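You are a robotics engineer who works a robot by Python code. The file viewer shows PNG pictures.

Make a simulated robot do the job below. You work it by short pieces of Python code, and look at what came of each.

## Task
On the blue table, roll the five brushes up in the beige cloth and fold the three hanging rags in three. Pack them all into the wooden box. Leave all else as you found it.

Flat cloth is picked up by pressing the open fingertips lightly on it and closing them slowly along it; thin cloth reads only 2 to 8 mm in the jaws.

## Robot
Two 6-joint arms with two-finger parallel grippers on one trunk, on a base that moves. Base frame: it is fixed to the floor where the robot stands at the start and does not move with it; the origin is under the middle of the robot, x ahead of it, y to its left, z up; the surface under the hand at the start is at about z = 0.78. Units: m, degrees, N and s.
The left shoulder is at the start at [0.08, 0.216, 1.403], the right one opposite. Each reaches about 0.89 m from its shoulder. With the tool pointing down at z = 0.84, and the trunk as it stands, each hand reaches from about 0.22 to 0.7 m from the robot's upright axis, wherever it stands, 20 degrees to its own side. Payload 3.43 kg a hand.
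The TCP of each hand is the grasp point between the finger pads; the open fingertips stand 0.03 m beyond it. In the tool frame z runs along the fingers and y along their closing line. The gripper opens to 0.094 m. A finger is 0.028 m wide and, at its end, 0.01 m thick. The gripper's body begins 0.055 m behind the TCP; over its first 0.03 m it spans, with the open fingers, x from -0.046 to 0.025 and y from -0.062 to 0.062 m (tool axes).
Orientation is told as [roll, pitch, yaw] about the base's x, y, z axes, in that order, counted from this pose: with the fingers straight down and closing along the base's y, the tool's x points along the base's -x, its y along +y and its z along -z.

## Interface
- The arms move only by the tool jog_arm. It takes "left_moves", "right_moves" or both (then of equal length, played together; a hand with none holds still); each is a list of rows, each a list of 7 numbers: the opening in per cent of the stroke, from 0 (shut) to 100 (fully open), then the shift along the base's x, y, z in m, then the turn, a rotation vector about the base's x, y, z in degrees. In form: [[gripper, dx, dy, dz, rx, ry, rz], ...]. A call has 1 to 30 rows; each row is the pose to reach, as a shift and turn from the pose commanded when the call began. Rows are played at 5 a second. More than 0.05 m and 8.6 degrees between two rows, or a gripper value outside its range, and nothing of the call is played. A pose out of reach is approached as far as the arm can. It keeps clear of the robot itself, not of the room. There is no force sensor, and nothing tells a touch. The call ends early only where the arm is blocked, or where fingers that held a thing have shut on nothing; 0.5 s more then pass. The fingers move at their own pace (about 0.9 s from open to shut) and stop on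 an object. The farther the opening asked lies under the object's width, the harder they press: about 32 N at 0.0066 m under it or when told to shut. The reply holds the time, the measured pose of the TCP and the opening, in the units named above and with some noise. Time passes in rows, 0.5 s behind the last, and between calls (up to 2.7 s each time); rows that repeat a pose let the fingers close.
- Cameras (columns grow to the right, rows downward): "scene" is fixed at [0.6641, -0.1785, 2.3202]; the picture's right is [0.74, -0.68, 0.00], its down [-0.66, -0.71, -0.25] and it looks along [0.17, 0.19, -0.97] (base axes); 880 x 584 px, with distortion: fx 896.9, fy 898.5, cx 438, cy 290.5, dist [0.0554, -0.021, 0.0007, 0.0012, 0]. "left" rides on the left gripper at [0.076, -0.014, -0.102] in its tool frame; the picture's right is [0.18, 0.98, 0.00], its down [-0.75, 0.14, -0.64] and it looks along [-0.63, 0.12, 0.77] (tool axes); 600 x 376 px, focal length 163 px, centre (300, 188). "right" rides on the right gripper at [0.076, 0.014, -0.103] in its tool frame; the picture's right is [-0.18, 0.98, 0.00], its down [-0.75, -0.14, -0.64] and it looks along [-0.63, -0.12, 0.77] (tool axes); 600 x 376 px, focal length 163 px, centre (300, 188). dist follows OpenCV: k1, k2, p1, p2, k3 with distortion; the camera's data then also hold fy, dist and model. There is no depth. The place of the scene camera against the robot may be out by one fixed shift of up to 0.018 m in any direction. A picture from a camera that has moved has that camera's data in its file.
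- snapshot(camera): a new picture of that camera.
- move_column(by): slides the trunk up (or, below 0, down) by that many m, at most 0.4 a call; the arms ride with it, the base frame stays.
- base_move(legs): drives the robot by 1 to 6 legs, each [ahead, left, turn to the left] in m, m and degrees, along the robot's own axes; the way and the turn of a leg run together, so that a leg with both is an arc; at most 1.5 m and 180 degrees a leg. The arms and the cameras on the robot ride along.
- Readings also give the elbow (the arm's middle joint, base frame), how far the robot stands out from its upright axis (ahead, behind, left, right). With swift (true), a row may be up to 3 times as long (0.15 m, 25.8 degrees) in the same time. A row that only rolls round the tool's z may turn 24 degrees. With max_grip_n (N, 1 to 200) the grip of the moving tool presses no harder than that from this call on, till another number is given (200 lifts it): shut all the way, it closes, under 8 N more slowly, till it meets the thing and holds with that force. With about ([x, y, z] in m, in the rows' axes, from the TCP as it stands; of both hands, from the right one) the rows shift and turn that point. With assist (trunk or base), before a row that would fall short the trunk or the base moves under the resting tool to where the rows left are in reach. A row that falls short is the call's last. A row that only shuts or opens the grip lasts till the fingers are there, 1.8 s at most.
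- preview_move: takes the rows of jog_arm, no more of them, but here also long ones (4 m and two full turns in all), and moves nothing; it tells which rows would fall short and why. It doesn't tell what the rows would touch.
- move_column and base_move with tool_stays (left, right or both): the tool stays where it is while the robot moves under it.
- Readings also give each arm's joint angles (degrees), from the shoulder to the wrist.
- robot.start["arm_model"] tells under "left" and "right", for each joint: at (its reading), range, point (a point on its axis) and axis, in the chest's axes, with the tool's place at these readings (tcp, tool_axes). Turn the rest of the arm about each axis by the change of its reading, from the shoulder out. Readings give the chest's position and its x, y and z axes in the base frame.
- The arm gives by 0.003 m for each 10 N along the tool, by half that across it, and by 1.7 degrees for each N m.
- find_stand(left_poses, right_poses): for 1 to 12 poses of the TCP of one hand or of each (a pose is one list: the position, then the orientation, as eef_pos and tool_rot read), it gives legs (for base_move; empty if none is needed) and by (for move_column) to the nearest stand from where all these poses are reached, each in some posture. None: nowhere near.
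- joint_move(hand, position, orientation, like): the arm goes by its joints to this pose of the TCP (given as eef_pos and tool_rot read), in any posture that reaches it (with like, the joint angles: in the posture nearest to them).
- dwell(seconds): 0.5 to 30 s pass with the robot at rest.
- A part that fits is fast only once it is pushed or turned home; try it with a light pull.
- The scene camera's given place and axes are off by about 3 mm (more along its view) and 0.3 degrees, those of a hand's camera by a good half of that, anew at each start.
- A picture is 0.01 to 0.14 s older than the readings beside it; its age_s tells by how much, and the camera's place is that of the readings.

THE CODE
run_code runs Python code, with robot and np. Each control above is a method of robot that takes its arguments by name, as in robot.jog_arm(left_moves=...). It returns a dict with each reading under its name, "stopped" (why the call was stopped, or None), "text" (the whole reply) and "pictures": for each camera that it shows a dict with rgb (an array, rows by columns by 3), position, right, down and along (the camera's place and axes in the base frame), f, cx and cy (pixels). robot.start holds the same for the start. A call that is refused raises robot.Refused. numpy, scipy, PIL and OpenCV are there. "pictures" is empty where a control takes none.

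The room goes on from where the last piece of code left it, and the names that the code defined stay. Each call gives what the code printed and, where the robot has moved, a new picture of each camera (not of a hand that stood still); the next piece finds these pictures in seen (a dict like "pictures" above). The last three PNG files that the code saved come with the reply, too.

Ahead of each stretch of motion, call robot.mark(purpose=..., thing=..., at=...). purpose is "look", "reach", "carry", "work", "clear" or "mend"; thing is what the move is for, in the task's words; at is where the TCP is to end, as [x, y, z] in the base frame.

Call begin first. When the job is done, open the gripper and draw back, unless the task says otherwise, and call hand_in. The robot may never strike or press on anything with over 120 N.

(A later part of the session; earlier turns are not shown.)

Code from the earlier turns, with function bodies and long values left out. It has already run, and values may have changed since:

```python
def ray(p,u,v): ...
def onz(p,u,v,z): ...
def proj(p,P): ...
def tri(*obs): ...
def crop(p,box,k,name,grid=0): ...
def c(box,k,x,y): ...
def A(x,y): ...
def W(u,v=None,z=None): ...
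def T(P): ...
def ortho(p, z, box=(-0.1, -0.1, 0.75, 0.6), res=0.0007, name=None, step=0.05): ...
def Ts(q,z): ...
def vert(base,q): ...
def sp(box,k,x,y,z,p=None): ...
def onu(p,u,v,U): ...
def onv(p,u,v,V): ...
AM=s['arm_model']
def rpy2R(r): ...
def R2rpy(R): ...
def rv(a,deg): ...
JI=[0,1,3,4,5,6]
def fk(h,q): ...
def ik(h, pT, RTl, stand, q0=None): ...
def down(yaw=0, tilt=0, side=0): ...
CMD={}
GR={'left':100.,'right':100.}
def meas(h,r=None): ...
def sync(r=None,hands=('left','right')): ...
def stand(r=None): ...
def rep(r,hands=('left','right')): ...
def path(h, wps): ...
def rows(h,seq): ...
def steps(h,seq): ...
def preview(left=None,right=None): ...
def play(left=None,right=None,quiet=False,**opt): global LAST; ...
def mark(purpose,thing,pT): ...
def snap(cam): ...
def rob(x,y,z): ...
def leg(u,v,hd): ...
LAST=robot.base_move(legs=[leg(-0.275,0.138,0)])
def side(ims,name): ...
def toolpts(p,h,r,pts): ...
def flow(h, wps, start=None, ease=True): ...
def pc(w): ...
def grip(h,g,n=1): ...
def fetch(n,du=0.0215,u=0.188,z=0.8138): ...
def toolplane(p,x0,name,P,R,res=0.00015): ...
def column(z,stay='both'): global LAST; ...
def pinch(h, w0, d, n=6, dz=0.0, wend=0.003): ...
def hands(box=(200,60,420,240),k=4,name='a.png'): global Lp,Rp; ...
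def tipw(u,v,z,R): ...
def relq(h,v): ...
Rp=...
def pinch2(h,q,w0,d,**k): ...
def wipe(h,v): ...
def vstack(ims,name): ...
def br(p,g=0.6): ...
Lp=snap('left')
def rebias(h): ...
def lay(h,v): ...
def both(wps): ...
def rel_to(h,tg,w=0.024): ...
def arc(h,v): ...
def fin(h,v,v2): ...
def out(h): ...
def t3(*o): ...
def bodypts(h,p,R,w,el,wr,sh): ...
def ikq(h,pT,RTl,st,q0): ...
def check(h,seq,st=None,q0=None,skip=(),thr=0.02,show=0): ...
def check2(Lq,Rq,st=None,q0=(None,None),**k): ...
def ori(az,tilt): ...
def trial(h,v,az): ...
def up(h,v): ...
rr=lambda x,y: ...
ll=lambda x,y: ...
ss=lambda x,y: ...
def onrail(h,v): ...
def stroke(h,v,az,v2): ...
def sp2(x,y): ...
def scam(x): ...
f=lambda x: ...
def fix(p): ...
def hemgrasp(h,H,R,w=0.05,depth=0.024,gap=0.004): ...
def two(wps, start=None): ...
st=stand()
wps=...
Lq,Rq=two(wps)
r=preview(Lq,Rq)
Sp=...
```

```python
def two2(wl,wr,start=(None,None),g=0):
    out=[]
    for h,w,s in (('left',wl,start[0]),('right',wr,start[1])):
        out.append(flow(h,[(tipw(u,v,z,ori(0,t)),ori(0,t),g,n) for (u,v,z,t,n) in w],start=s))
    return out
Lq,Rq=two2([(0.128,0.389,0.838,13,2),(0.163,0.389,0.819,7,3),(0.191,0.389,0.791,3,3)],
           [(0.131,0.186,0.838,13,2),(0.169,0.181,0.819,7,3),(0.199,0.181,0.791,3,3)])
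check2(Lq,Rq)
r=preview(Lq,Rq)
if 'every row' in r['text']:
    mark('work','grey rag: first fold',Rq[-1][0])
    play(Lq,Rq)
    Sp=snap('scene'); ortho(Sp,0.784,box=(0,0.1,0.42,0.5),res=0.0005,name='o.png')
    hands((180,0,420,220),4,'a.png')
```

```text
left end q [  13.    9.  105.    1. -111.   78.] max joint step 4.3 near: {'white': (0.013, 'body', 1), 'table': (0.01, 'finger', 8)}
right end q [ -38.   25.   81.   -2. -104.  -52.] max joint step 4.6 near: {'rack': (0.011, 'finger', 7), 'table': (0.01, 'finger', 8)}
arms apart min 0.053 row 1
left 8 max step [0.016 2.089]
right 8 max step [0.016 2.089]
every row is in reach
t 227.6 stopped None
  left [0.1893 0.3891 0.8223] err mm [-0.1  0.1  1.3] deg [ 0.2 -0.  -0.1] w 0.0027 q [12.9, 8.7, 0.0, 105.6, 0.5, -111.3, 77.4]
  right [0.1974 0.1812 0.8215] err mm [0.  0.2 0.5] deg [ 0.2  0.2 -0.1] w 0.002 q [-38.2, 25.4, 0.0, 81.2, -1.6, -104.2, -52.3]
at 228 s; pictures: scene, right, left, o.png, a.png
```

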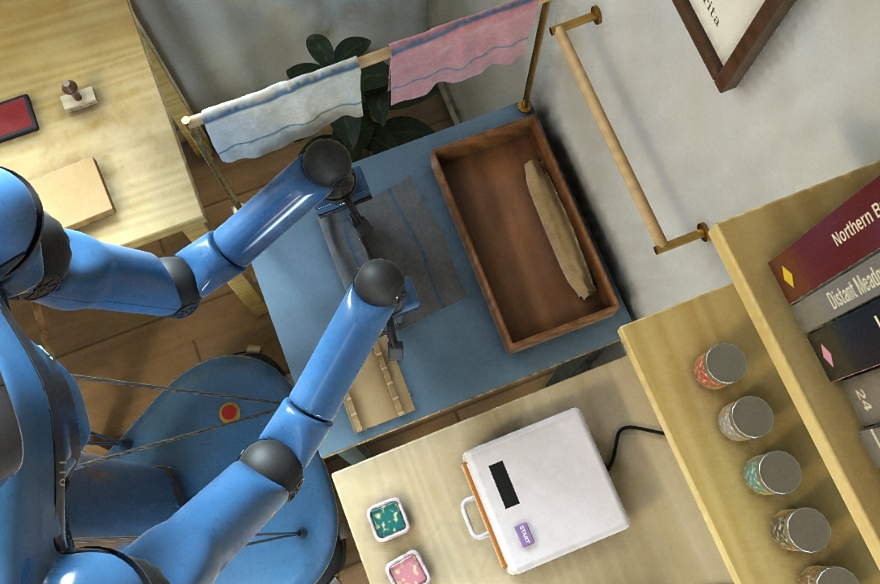

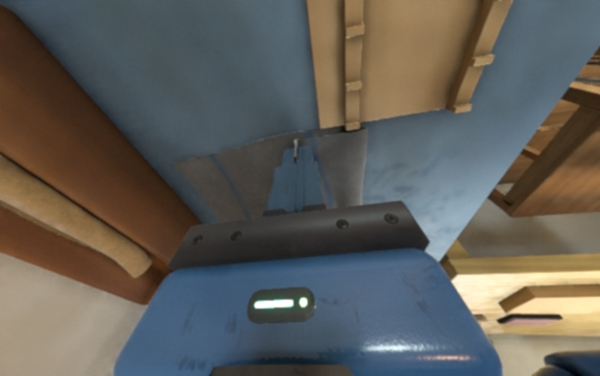

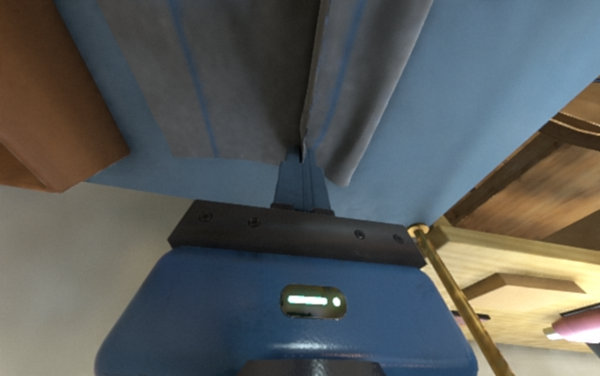

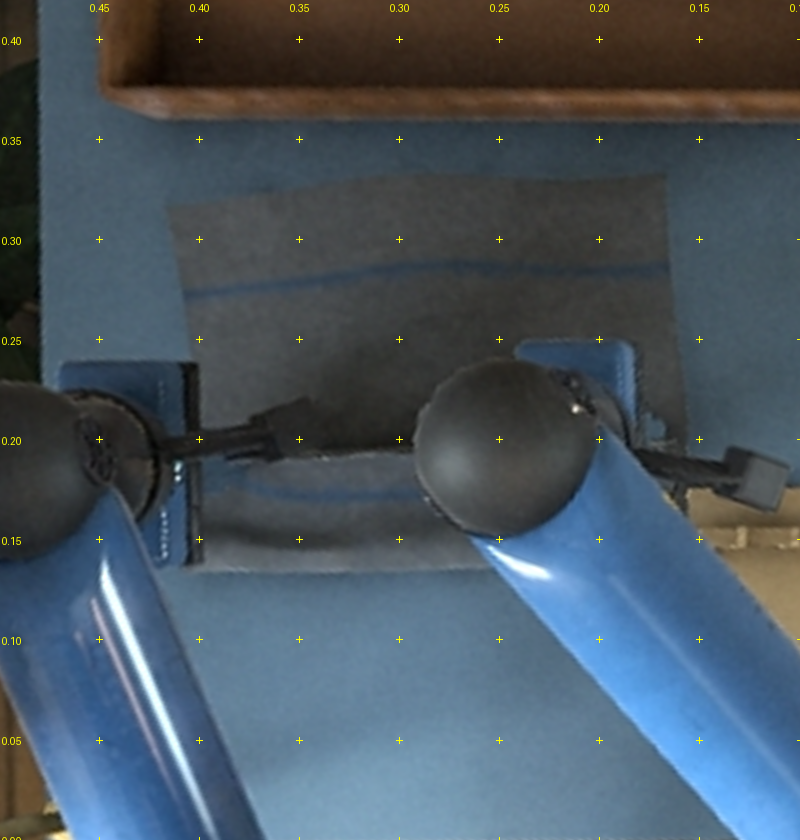

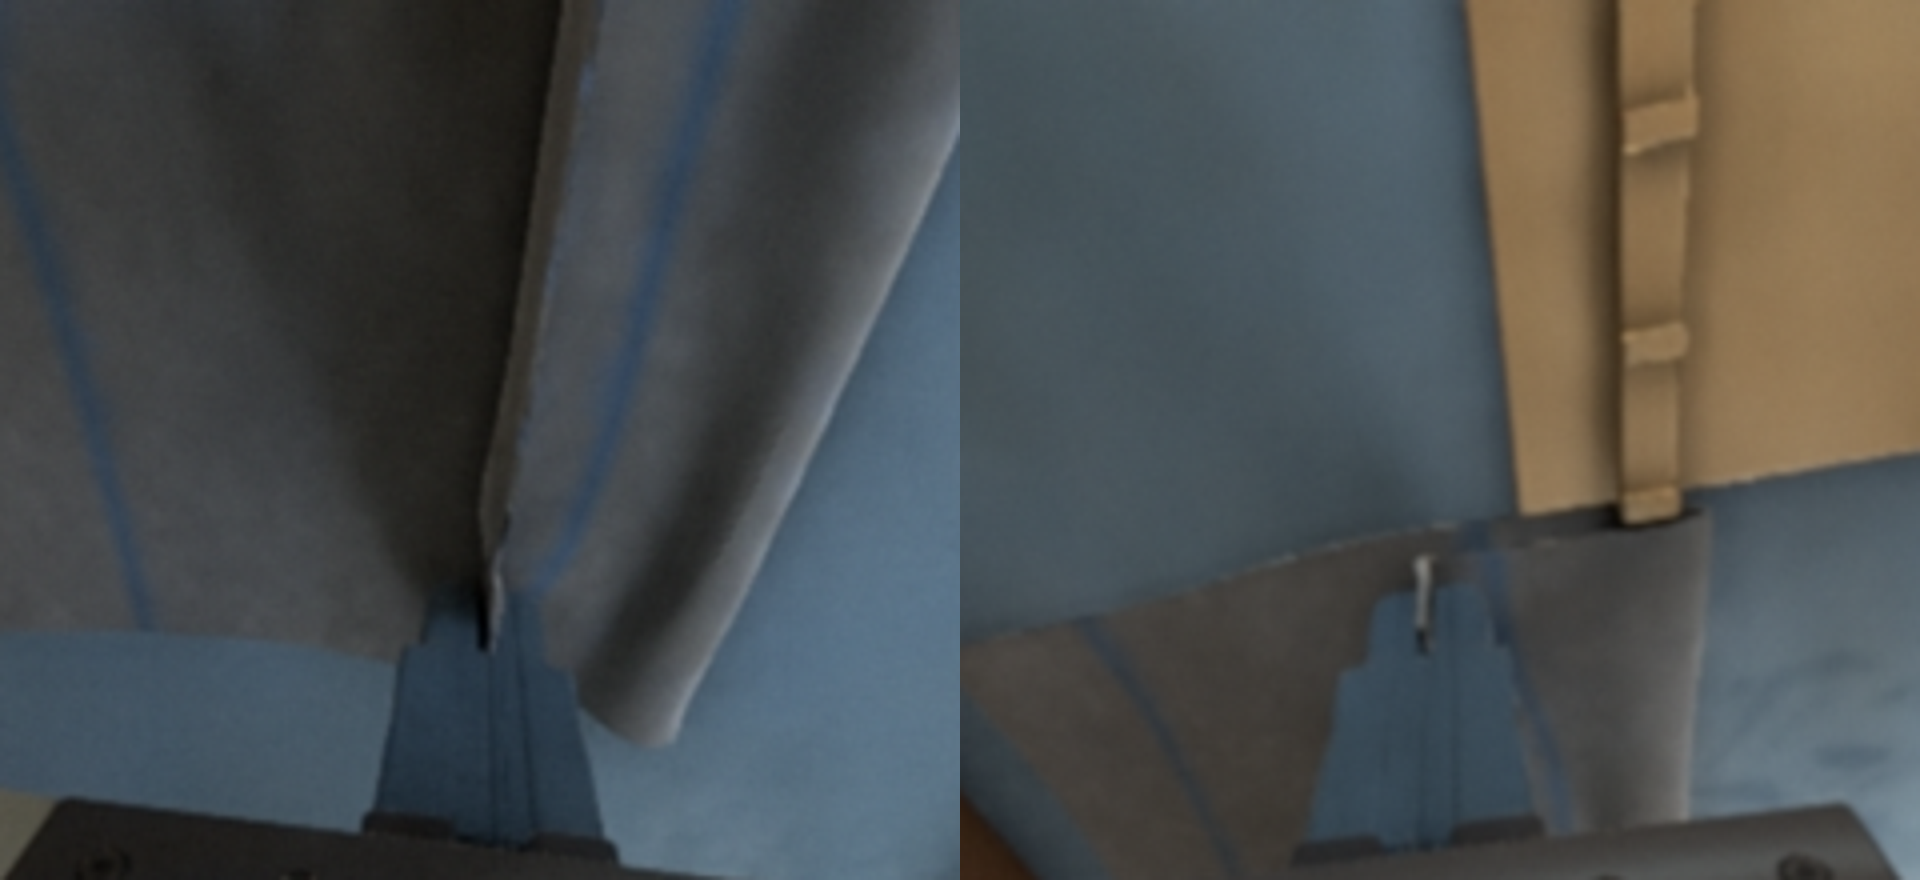

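```python
ims=[ortho(br(p),0.782,box=b,res=0.0004,step=0.02) for p,b in ((Lp,(0.1,0.26,0.37,0.44)),(Rp,(0.1,0.12,0.37,0.30)),(br(Sp),(0.1,0.14,0.37,0.44)))]
side(ims,'a.png')
st=stand();print(st)
for h,v in (('left',0.392),('right',0.184)):
    R=ori(0,0); print(h,ik(h,(0.331,v,0.8095),R,st,np.array(LAST[h+'_joint angles'])[JI]))
```

```text
(np.float64(-0.2885557279463246), np.float64(0.08607648848185377), np.float64(-0.21307406165874454), np.float64(1.2831))
left (array([ 10.,  33.,  67.,   0., -99.,  80.]), np.float64(0.0), array([0.016, 0.339, 0.999]), array([0.331, 0.392, 1.015]))
right (array([-30.,  55.,  24.,   0., -80., -60.]), np.float64(0.0), array([0.067, 0.03 , 1.108]), array([0.331, 0.184, 1.015]))
at 228 s; pictures: a.png
```

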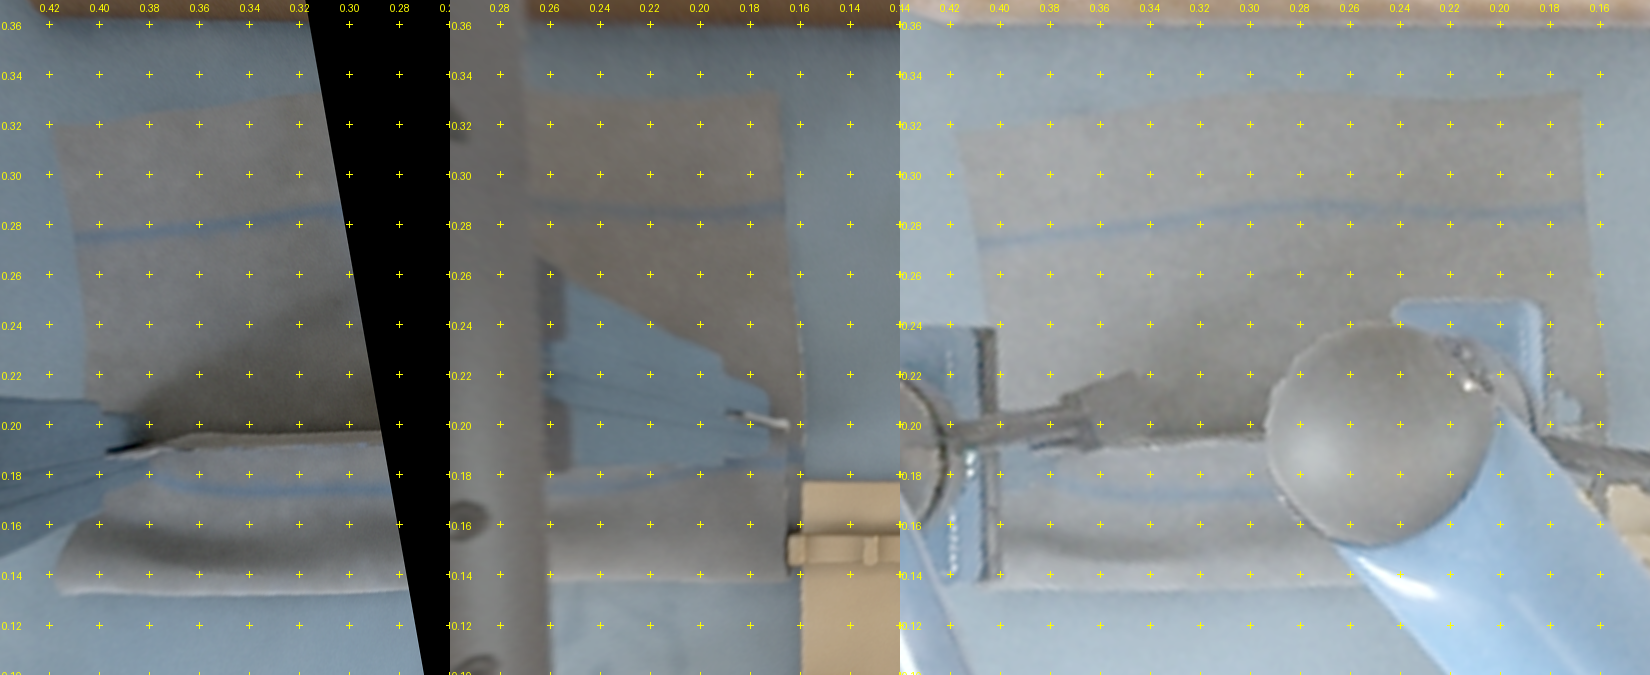

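```python
def relwipe(h,sg,zw,w=0.010,dist=0.042):
    p,R=CMD[h]; q=[(p,R,pc(w))]
    R1=ori(0,0)
    return q,[(np.array([p[0]+sg*0.014,p[1],zw+0.001]),R1,pc(w),2),(np.array([p[0]+sg*dist,p[1],zw]),R1,pc(w),3)]
Q={}
for h,P,R in (('left',(0.3132,0.396,0.823),ori(7,0)),('right',(0.3225,0.184,0.823),ori(0,0))):
    q,w=relwipe(h,1,0.8165)
    mid=np.array([0.28,(P[1]+CMD[h][0][1])/2,0.83])
    Q[h]=q+flow(h,w+[(mid,None,pc(0.02),2),(P,R,pc(0.0245),3)],start=q[0])
check2(Q['left'],Q['right'],skip=('table',))
r=preview(Q['left'],Q['right'])
if 'every row' in r['text']:
    mark('work','grey rag: smooth the first fold, on to the far hem',Q['right'][-1][0])
    play(Q['left'],Q['right'])
    Sp=snap('scene'); hands((150,0,450,220),3,'a.png')
    ims=[ortho(br(p),0.782,box=b,res=0.0004,step=0.02) for p,b in ((Lp,(0.1,0.26,0.37,0.44)),(Rp,(0.1,0.12,0.37,0.30)),(br(Sp),(0.1,0.14,0.37,0.44)))]
    side(ims,'b.png')
```

```text
left end q [  11.   30.   74.    0. -104.   87.] max joint step 5.2 near: {'white': (0.015, 'fore', 8), 'pink': (0.011, 'fore', 11), 'boxF': (0.019, 'finger', 11)}
right end q [-31.  50.  37.   0. -87. -59.] max joint step 7.9 near: {'rack': (0.012, 'finger', 1), 'boxF': (0.011, 'finger', 11)}
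arms apart min 0.06 row 5
left 11 max step [0.026 3.474]
right 11 max step [0.022 2.025]
every row is in reach
t 231.3 stopped None
  left [0.3134 0.3961 0.8239] err mm [0.2 0.1 0.9] deg [ 0.4  0.2 -0.1] w 0.0254 q [10.3, 30.0, 0.0, 74.2, -0.5, -104.3, 86.6]
  right [0.3221 0.184  0.8236] err mm [-0.4  0.   0.6] deg [ 0.1 -0.   0. ] w 0.0254 q [-30.7, 49.9, 0.0, 37.9, 0.1, -87.8, -59.4]
at 231 s; pictures: scene, right, left, a.png, b.png
```

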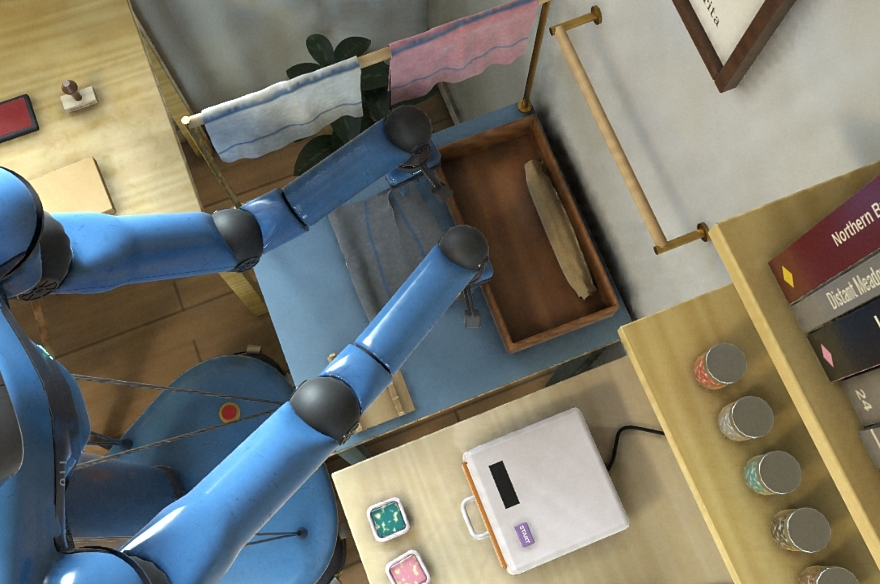

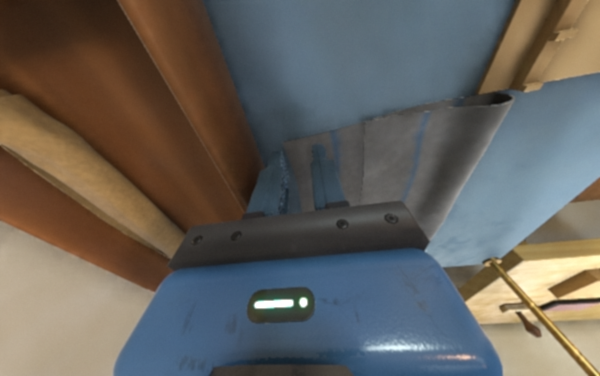

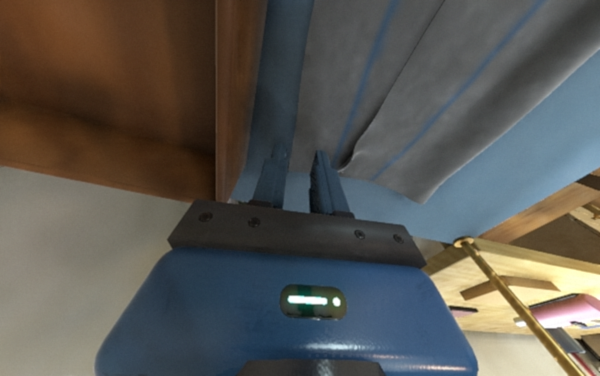

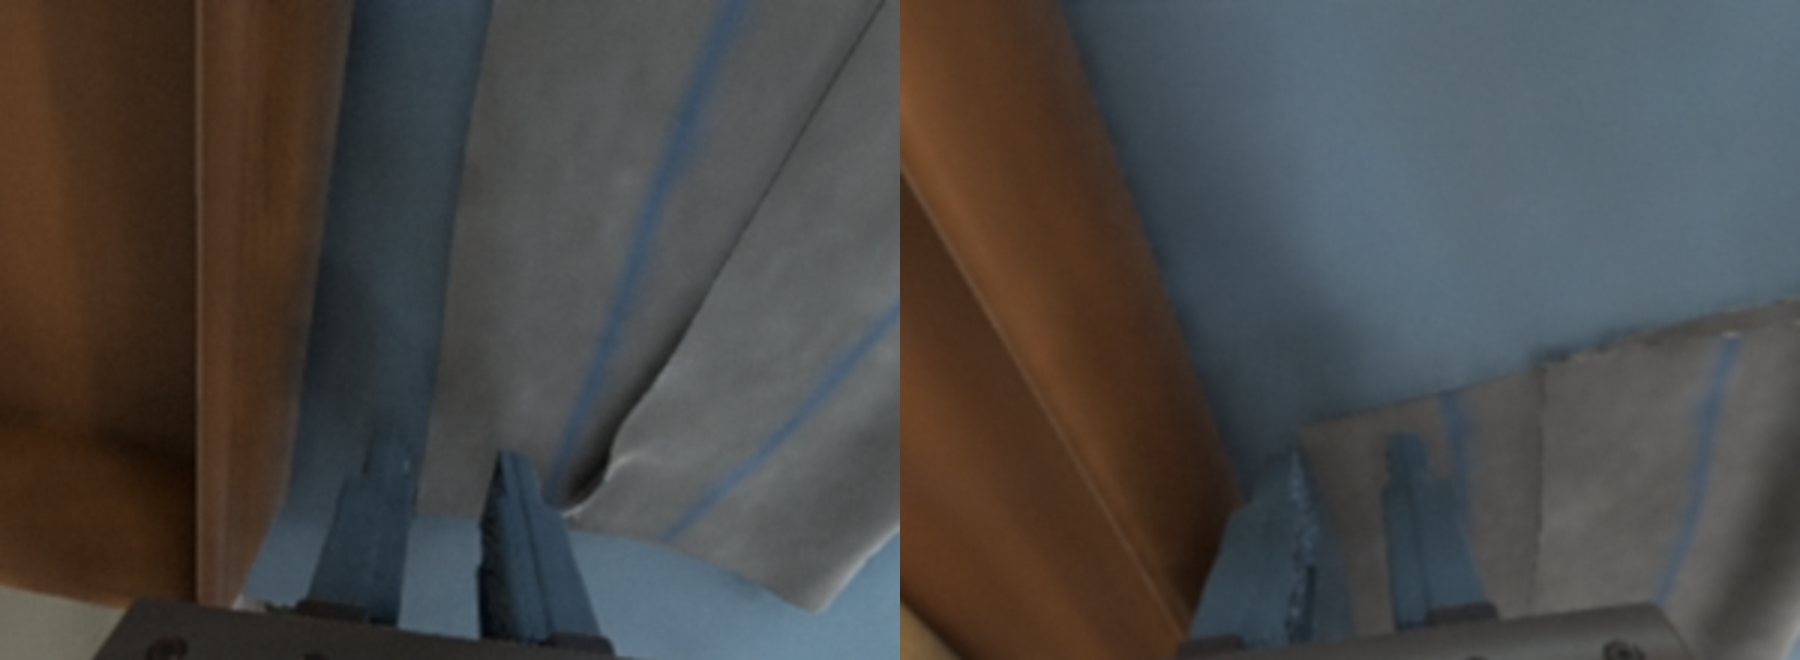

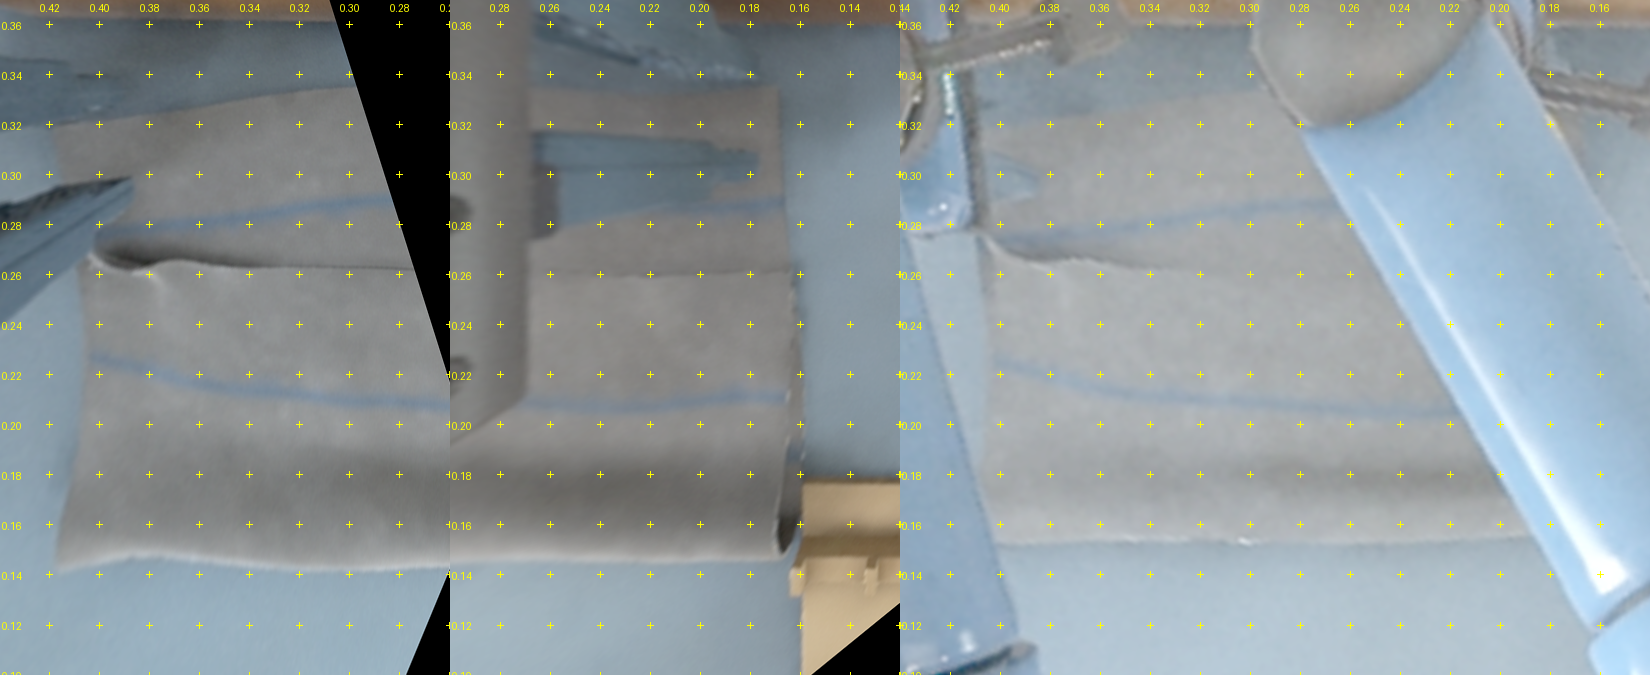

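```python
Q={}
Rm=ori(0,-1.5)
MEND={'left':(0.275,0.374,0.060,0.094),'right':(0.271,0.202,0.061,0.092)}
for h,(uf,v,w0,w1) in MEND.items():
    P=np.array([uf-w0/2+0.0008,v,0.8110])
    Q[h]=flow(h,[(P+[0.03,0,0.021],Rm,pc(w0*0.85),3),(P+[0.002,0,0.011],Rm,pc(w0),3),(P,Rm,pc(w0),3)])
check2(Q['left'],Q['right'],skip=('table',))
r=preview(Q['left'],Q['right'])
if 'every row' in r['text']:
    mark('mend','grey rag: slide the first flap back to a third',Q['right'][-1][0])
    play(Q['left'],Q['right'])
    hands((150,0,450,220),3,'a.png')
```

```text
left end q [   9.   19.   89.   -0. -110.   81.] max joint step 4.3 near: {'pink': (0.019, 'fore', 1)}
right end q [-36.  36.  61.   1. -98. -54.] max joint step 6.8 near: {'boxF': (0.02, 'finger', 1)}
arms apart min 0.025 row 4
left 9 max step [0.018 3.447]
right 9 max step [0.022 0.722]
every row is in reach
t 233.4 stopped None
  left [0.2458 0.3745 0.8122] err mm [-0.   0.5  1.2] deg [ 0.1 -0.2  0.1] w 0.0589 q [9.2, 18.7, 0.0, 89.8, -0.4, -109.7, 81.0]
  right [0.2405 0.2021 0.8125] err mm [-0.8  0.1  1.5] deg [ 0.1 -0.2 -0.1] w 0.0597 q [-36.3, 36.0, 0.0, 61.6, 0.9, -98.7, -53.7]
at 233 s; pictures: scene, right, left, a.png
```

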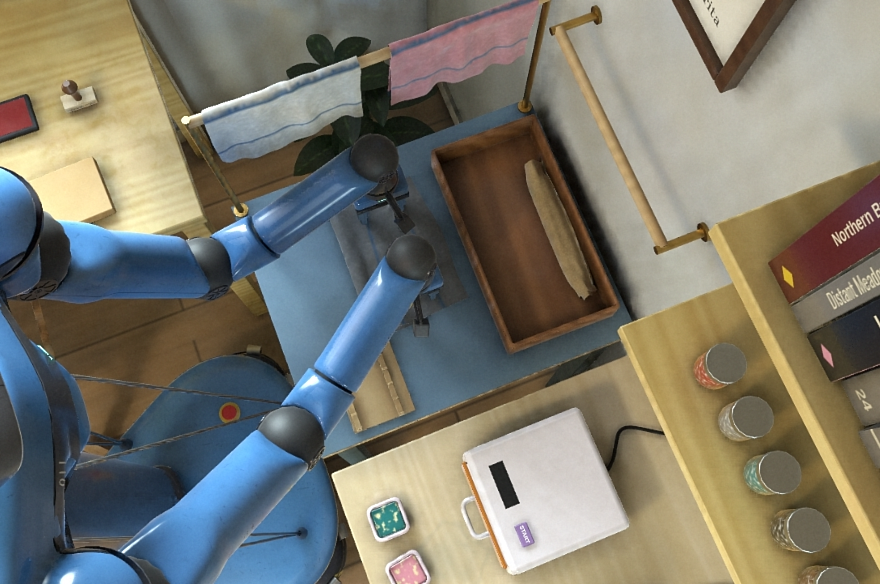

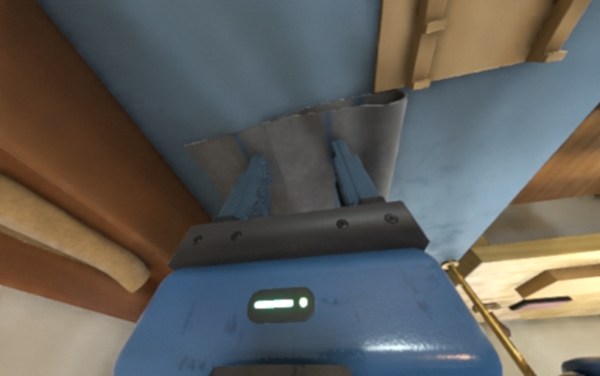

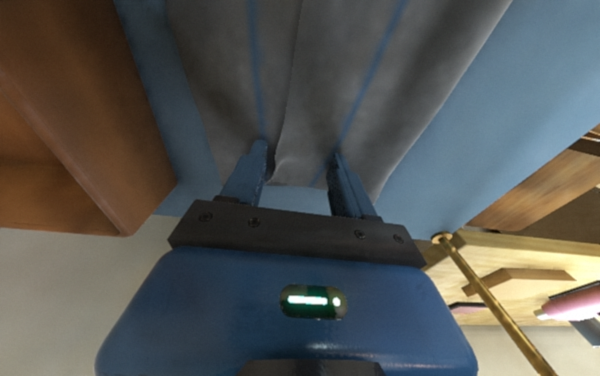

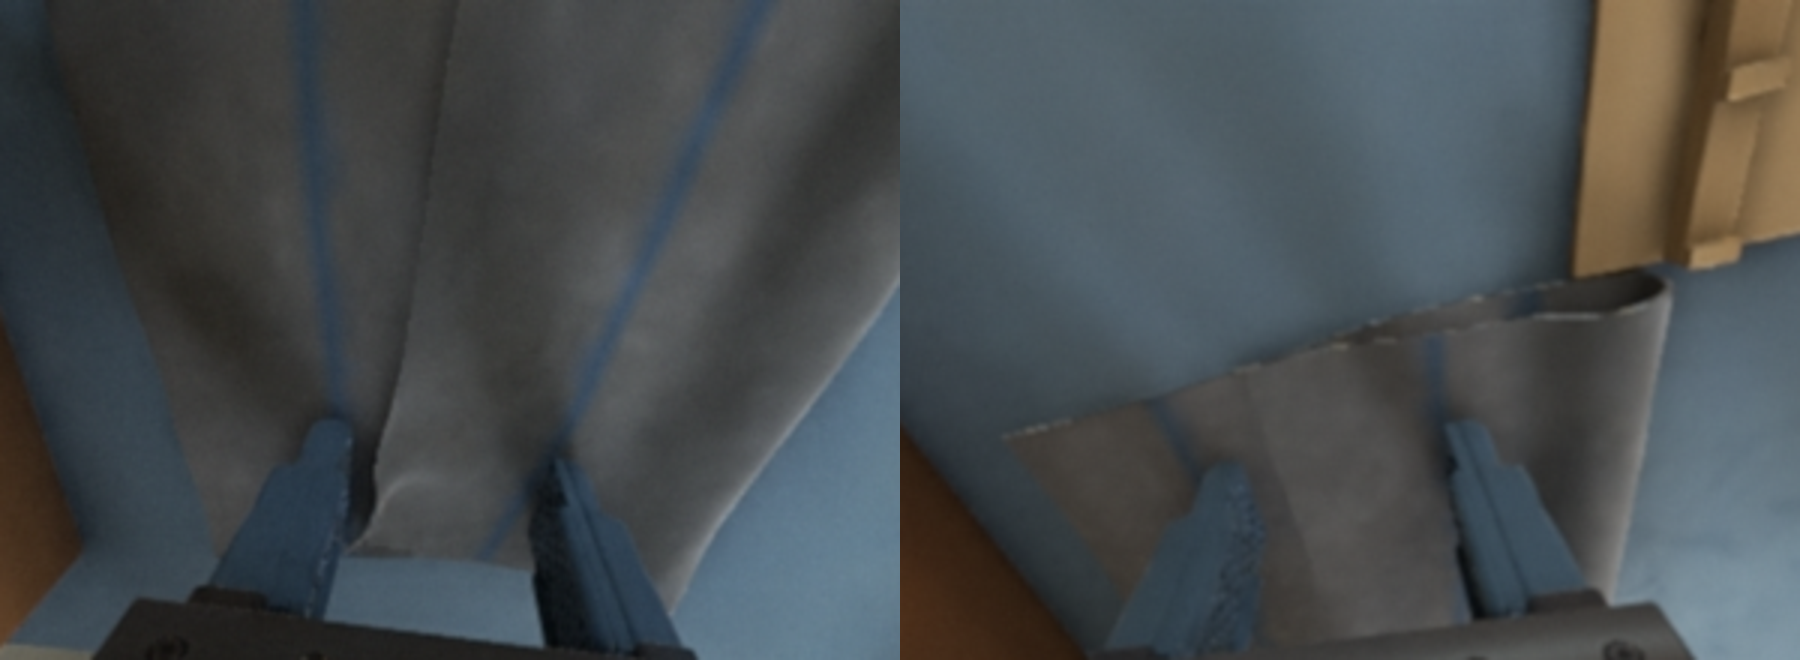

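```python
r=robot.snapshot(camera='left'); print([meas(h,r)[0] for h in ('left','right')])
Q={}
for h,(uf,v,w0,w1) in MEND.items():
    p,R=CMD[h]; n=6; q=[]
    for i in range(1,n+2):
        w=w0+(w1-w0)*min(1,i/n); wl=w0+(w1-w0)*min(1,max(0,(i-0.8)/n))
        q.append((p+[-(wl-w0)/2,0,-0.0003],R,pc(w)))
    Q[h]=q
play(Q['left'],Q['right'])
Sp=snap('scene'); hands((150,0,450,220),3,'a.png')
ims=[ortho(br(p),0.783,box=b,res=0.0004,step=0.02) for p,b in ((Lp,(0.1,0.26,0.37,0.44)),(Rp,(0.1,0.12,0.37,0.30)),(br(Sp),(0.1,0.14,0.37,0.44)))]
side(ims,'b.png')
```

```text
Traceback (most recent call last):
  File "code77", line 1, in <module>
    r=robot.snapshot(camera='left'); print([meas(h,r)[0] for h in ('left','right')])
                                            ~~~~^^^^^
  File "code10", line 5, in meas
    return T(r[h+'_eef_pos']), RT.T@rpy2R(r[h+'_tool_rot'])
             ~^^^^^^^^^^^^^^
KeyError: 'left_eef_pos'
at 233 s; pictures: none, as the robot has not moved
```

```python
Q={}
for h,(uf,v,w0,w1) in MEND.items():
    p,R=CMD[h]; n=6; q=[]
    for i in range(1,n+2):
        w=w0+(w1-w0)*min(1,i/n); wl=w0+(w1-w0)*min(1,max(0,(i-0.8)/n))
        q.append((p+[-(wl-w0)/2,0,-0.0003],R,min(100,pc(w))))
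    Q[h]=q
play(Q['left'],Q['right'])
Sp=snap('scene'); hands((150,0,450,220),3,'a.png')
ims=[ortho(br(p),0.783,box=b,res=0.0004,step=0.02) for p,b in ((Lp,(0.1,0.26,0.37,0.44)),(Rp,(0.1,0.12,0.37,0.30)),(br(Sp),(0.1,0.14,0.37,0.44)))]
side(ims,'b.png')
```

```text
t 240.1 stopped None
  left [0.2286 0.3741 0.8123] err mm [-0.2  0.1  1.6] deg [ 0.3 -0.4  0.1] w 0.094 q [9.4, 15.9, 0.0, 93.8, -0.5, -110.8, 80.7]
  right [0.2255 0.2018 0.8127] err mm [-0.3 -0.2  2. ] deg [ 0.3 -0.2 -0. ] w 0.092 q [-37.1, 33.5, 0.0, 66.1, 1.1, -100.4, -52.8]
at 240 s; pictures: scene, right, left, a.png, b.png
```

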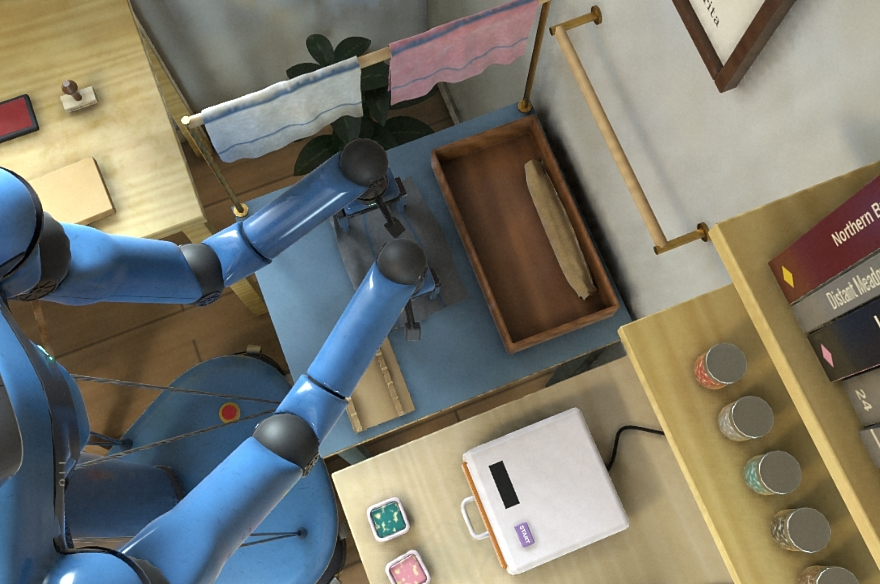

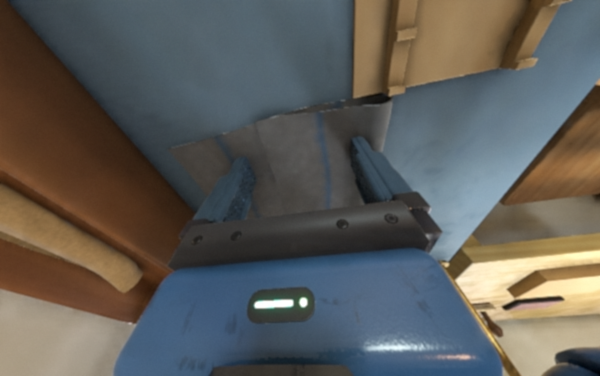

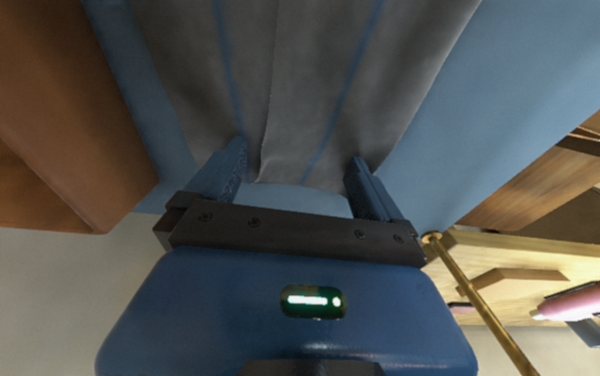

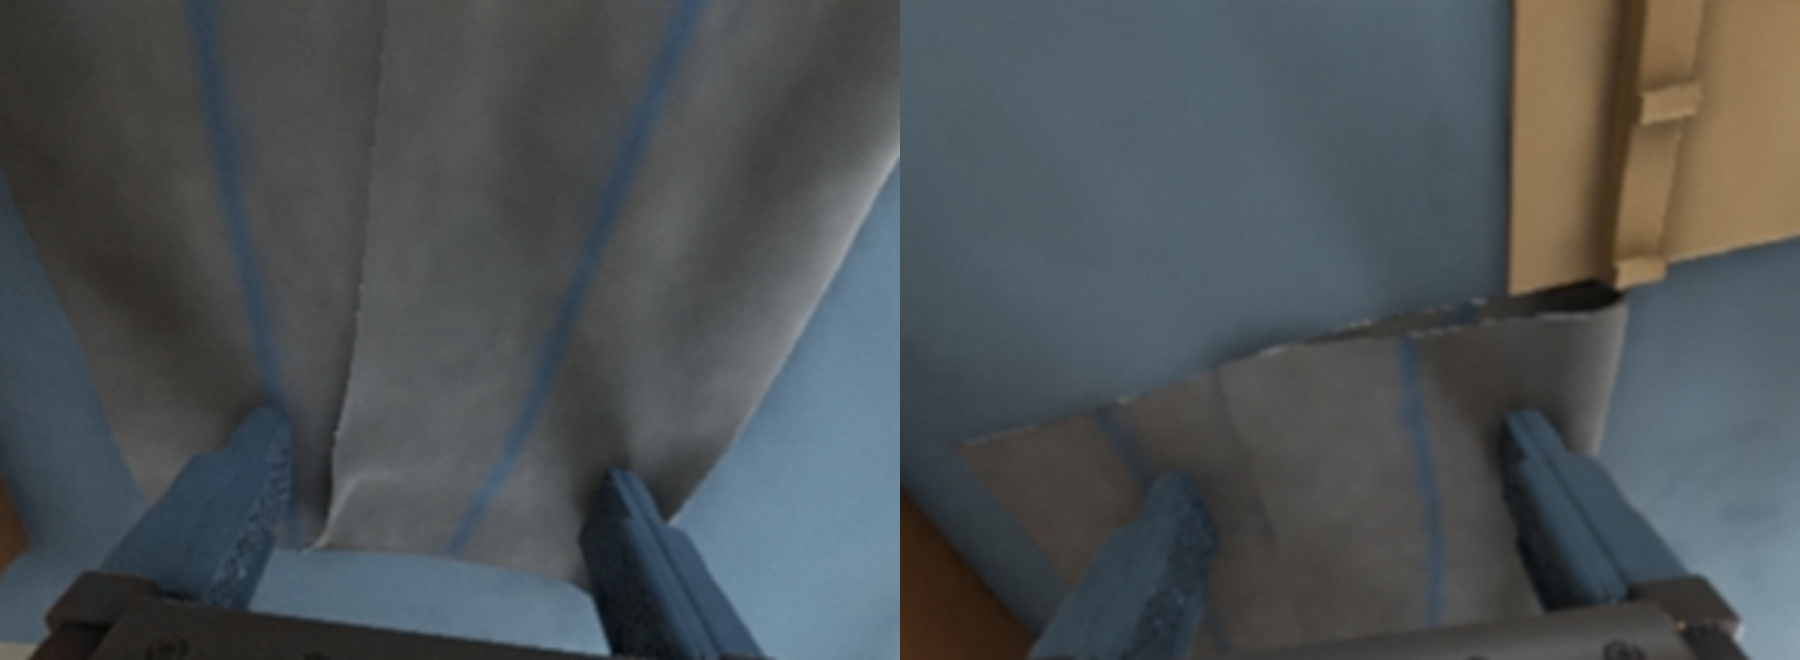

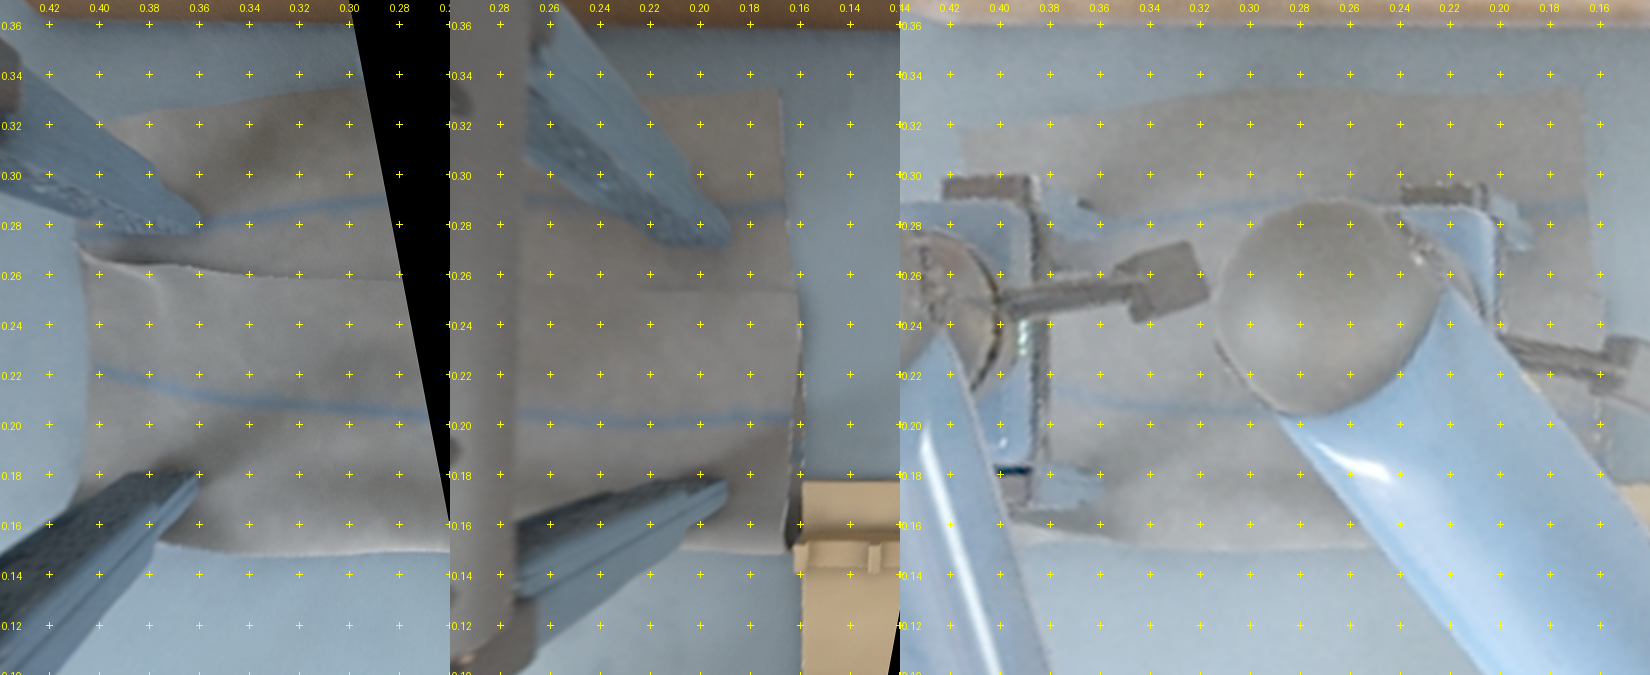

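```python
Q={}
Rm=ori(0,-0.3)
MEND={'left':(0.273,0.374,0.058,0.094),'right':(0.264,0.202,0.066,0.092)}
for h,(uf,v,w0,w1) in MEND.items():
    P=np.array([uf-w0/2,v,0.8106]); p0,R0=CMD[h]
    q=flow(h,[(p0+[0.001,0,0.011],Rm,GR[h],2),(P+[0,0,0.012],Rm,pc(w0),2),(P+[0,0,0.007],Rm,pc(w0),2),(P,Rm,pc(w0),2)])
    n=6
    for i in range(1,n+2):
        w=w0+(w1-w0)*min(1,i/n); wl=w0+(w1-w0)*min(1,max(0,(i-0.8)/n))
        q.append((P+[-(wl-w0)/2,0,0],Rm,min(100,pc(w))))
    Q[h]=[(a,b,min(100,g)) for a,b,g in q]
check2(Q['left'],Q['right'],skip=('table',))
mark('mend','grey rag: slide the first flap back to a third',Q['right'][-1][0])
play(Q['left'],Q['right'])
def look3(z=0.783,u0=0.1,u1=0.37):
    global Sp
    Sp=snap('scene'); hands((150,0,450,220),3,'a.png')
    ims=[ortho(br(p),z,box=b,res=0.0004,step=0.02) for p,b in ((Lp,(u0,0.26,u1,0.44)),(Rp,(u0,0.12,u1,0.30)),(br(Sp),(u0,0.14,u1,0.44)))]
    side(ims,'b.png')
look3()
```

```text
left end q [  10.   15.   95.   -0. -110.   80.] max joint step 1.5 near: {}
right end q [ -38.   32.   68.    0. -100.  -52.] max joint step 1.0 near: {}
arms apart min 0.024 row 4
t 244.5 stopped None
  left [0.2256 0.3742 0.8122] err mm [-0.4  0.2  1.6] deg [0.3 0.  0.1] w 0.094 q [9.6, 15.0, 0.0, 95.2, -0.3, -110.4, 80.6]
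  right [0.2174 0.202  0.812 ] err mm [-0.6 -0.   1.4] deg [-0.1  0.1 -0. ] w 0.0924 q [-38.0, 31.9, 0.0, 68.7, 0.2, -101.0, -52.2]
at 245 s; pictures: scene, right, a.png, b.png
```

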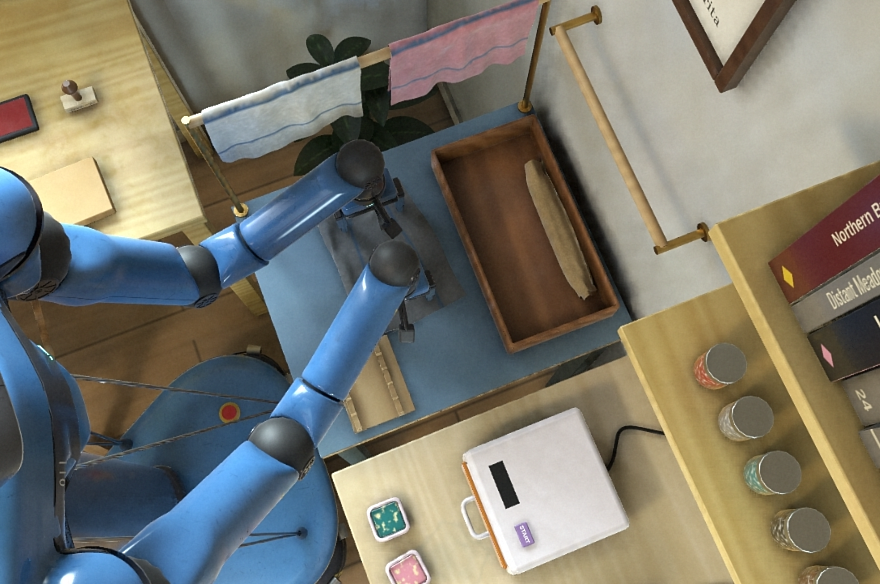

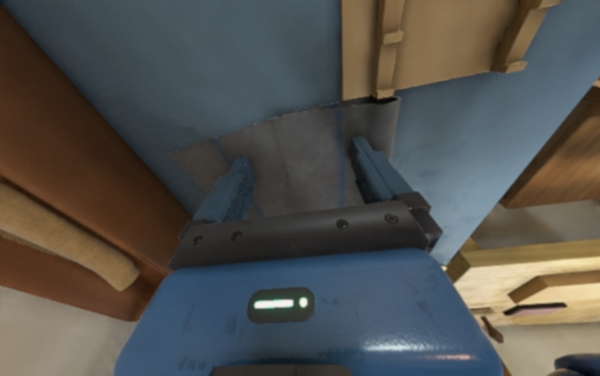

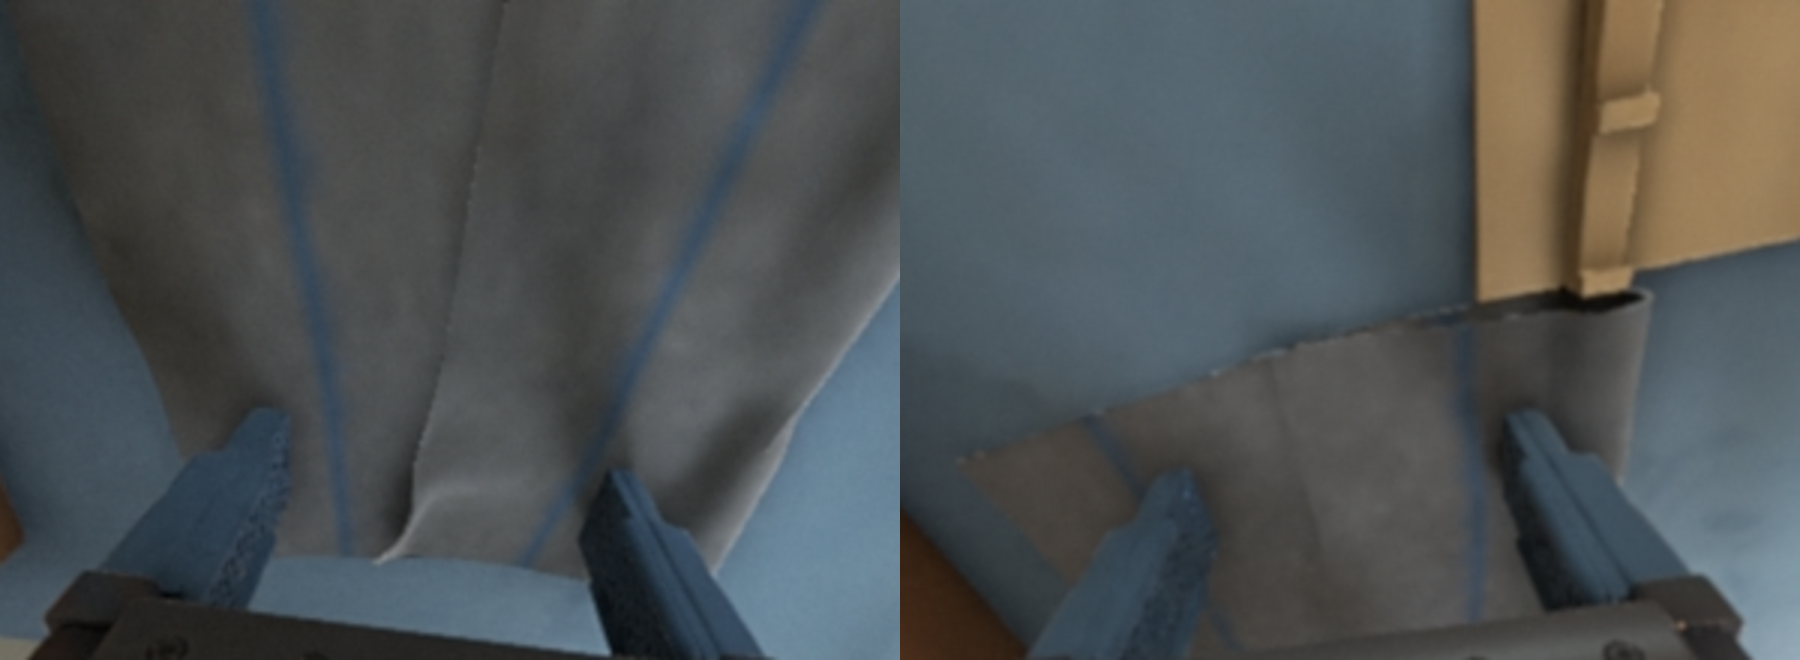

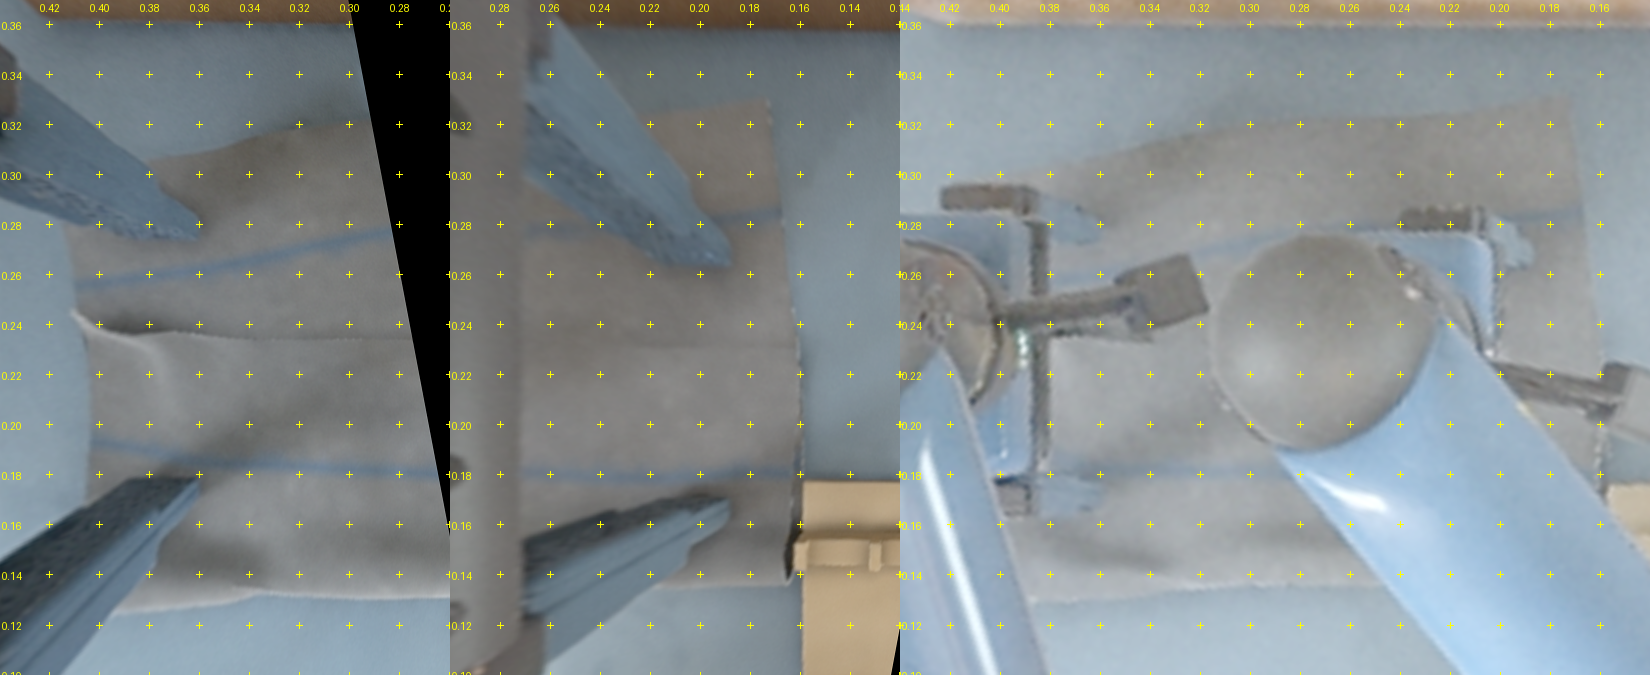

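```python
h='left'; Rm=ori(0,-0.85); w0,w1=0.066,0.094
P=np.array([0.189+w0/2,0.383,0.8094]); p0,R0=CMD[h]
q=flow(h,[(p0+[0,0.001,0.011],Rm,GR[h],2),(P+[0,0,0.013],Rm,pc(w0),2),(P+[0,0,0.008],Rm,pc(w0),2),(P,Rm,pc(w0),2)])
n=6
for i in range(1,n+2):
    w=w0+(w1-w0)*min(1,i/n); a=min(1,max(0,(i-0.8)/n))
    q.append((P+[a*0.010,0,0],Rm,min(100,pc(w))))
q=[(a,b,min(100,g)) for a,b,g in q]
check(h,q,skip=('table',))
mark('mend','grey rag: even out the first fold on the left',q[-1][0])
play(q,None)
look3()
```

```text
left end q [  11.   16.   92.   -0. -110.   80.] max joint step 1.0 near: {}
t 248.1 stopped None
  left [0.2321 0.3828 0.812 ] err mm [ 0.1 -0.2  2.6] deg [ 0.5 -0.1 -0.4] w 0.0936 q [10.4, 16.5, 0.0, 93.0, -0.6, -110.1, 79.2]
at 248 s; pictures: scene, left, a.png, b.png
```

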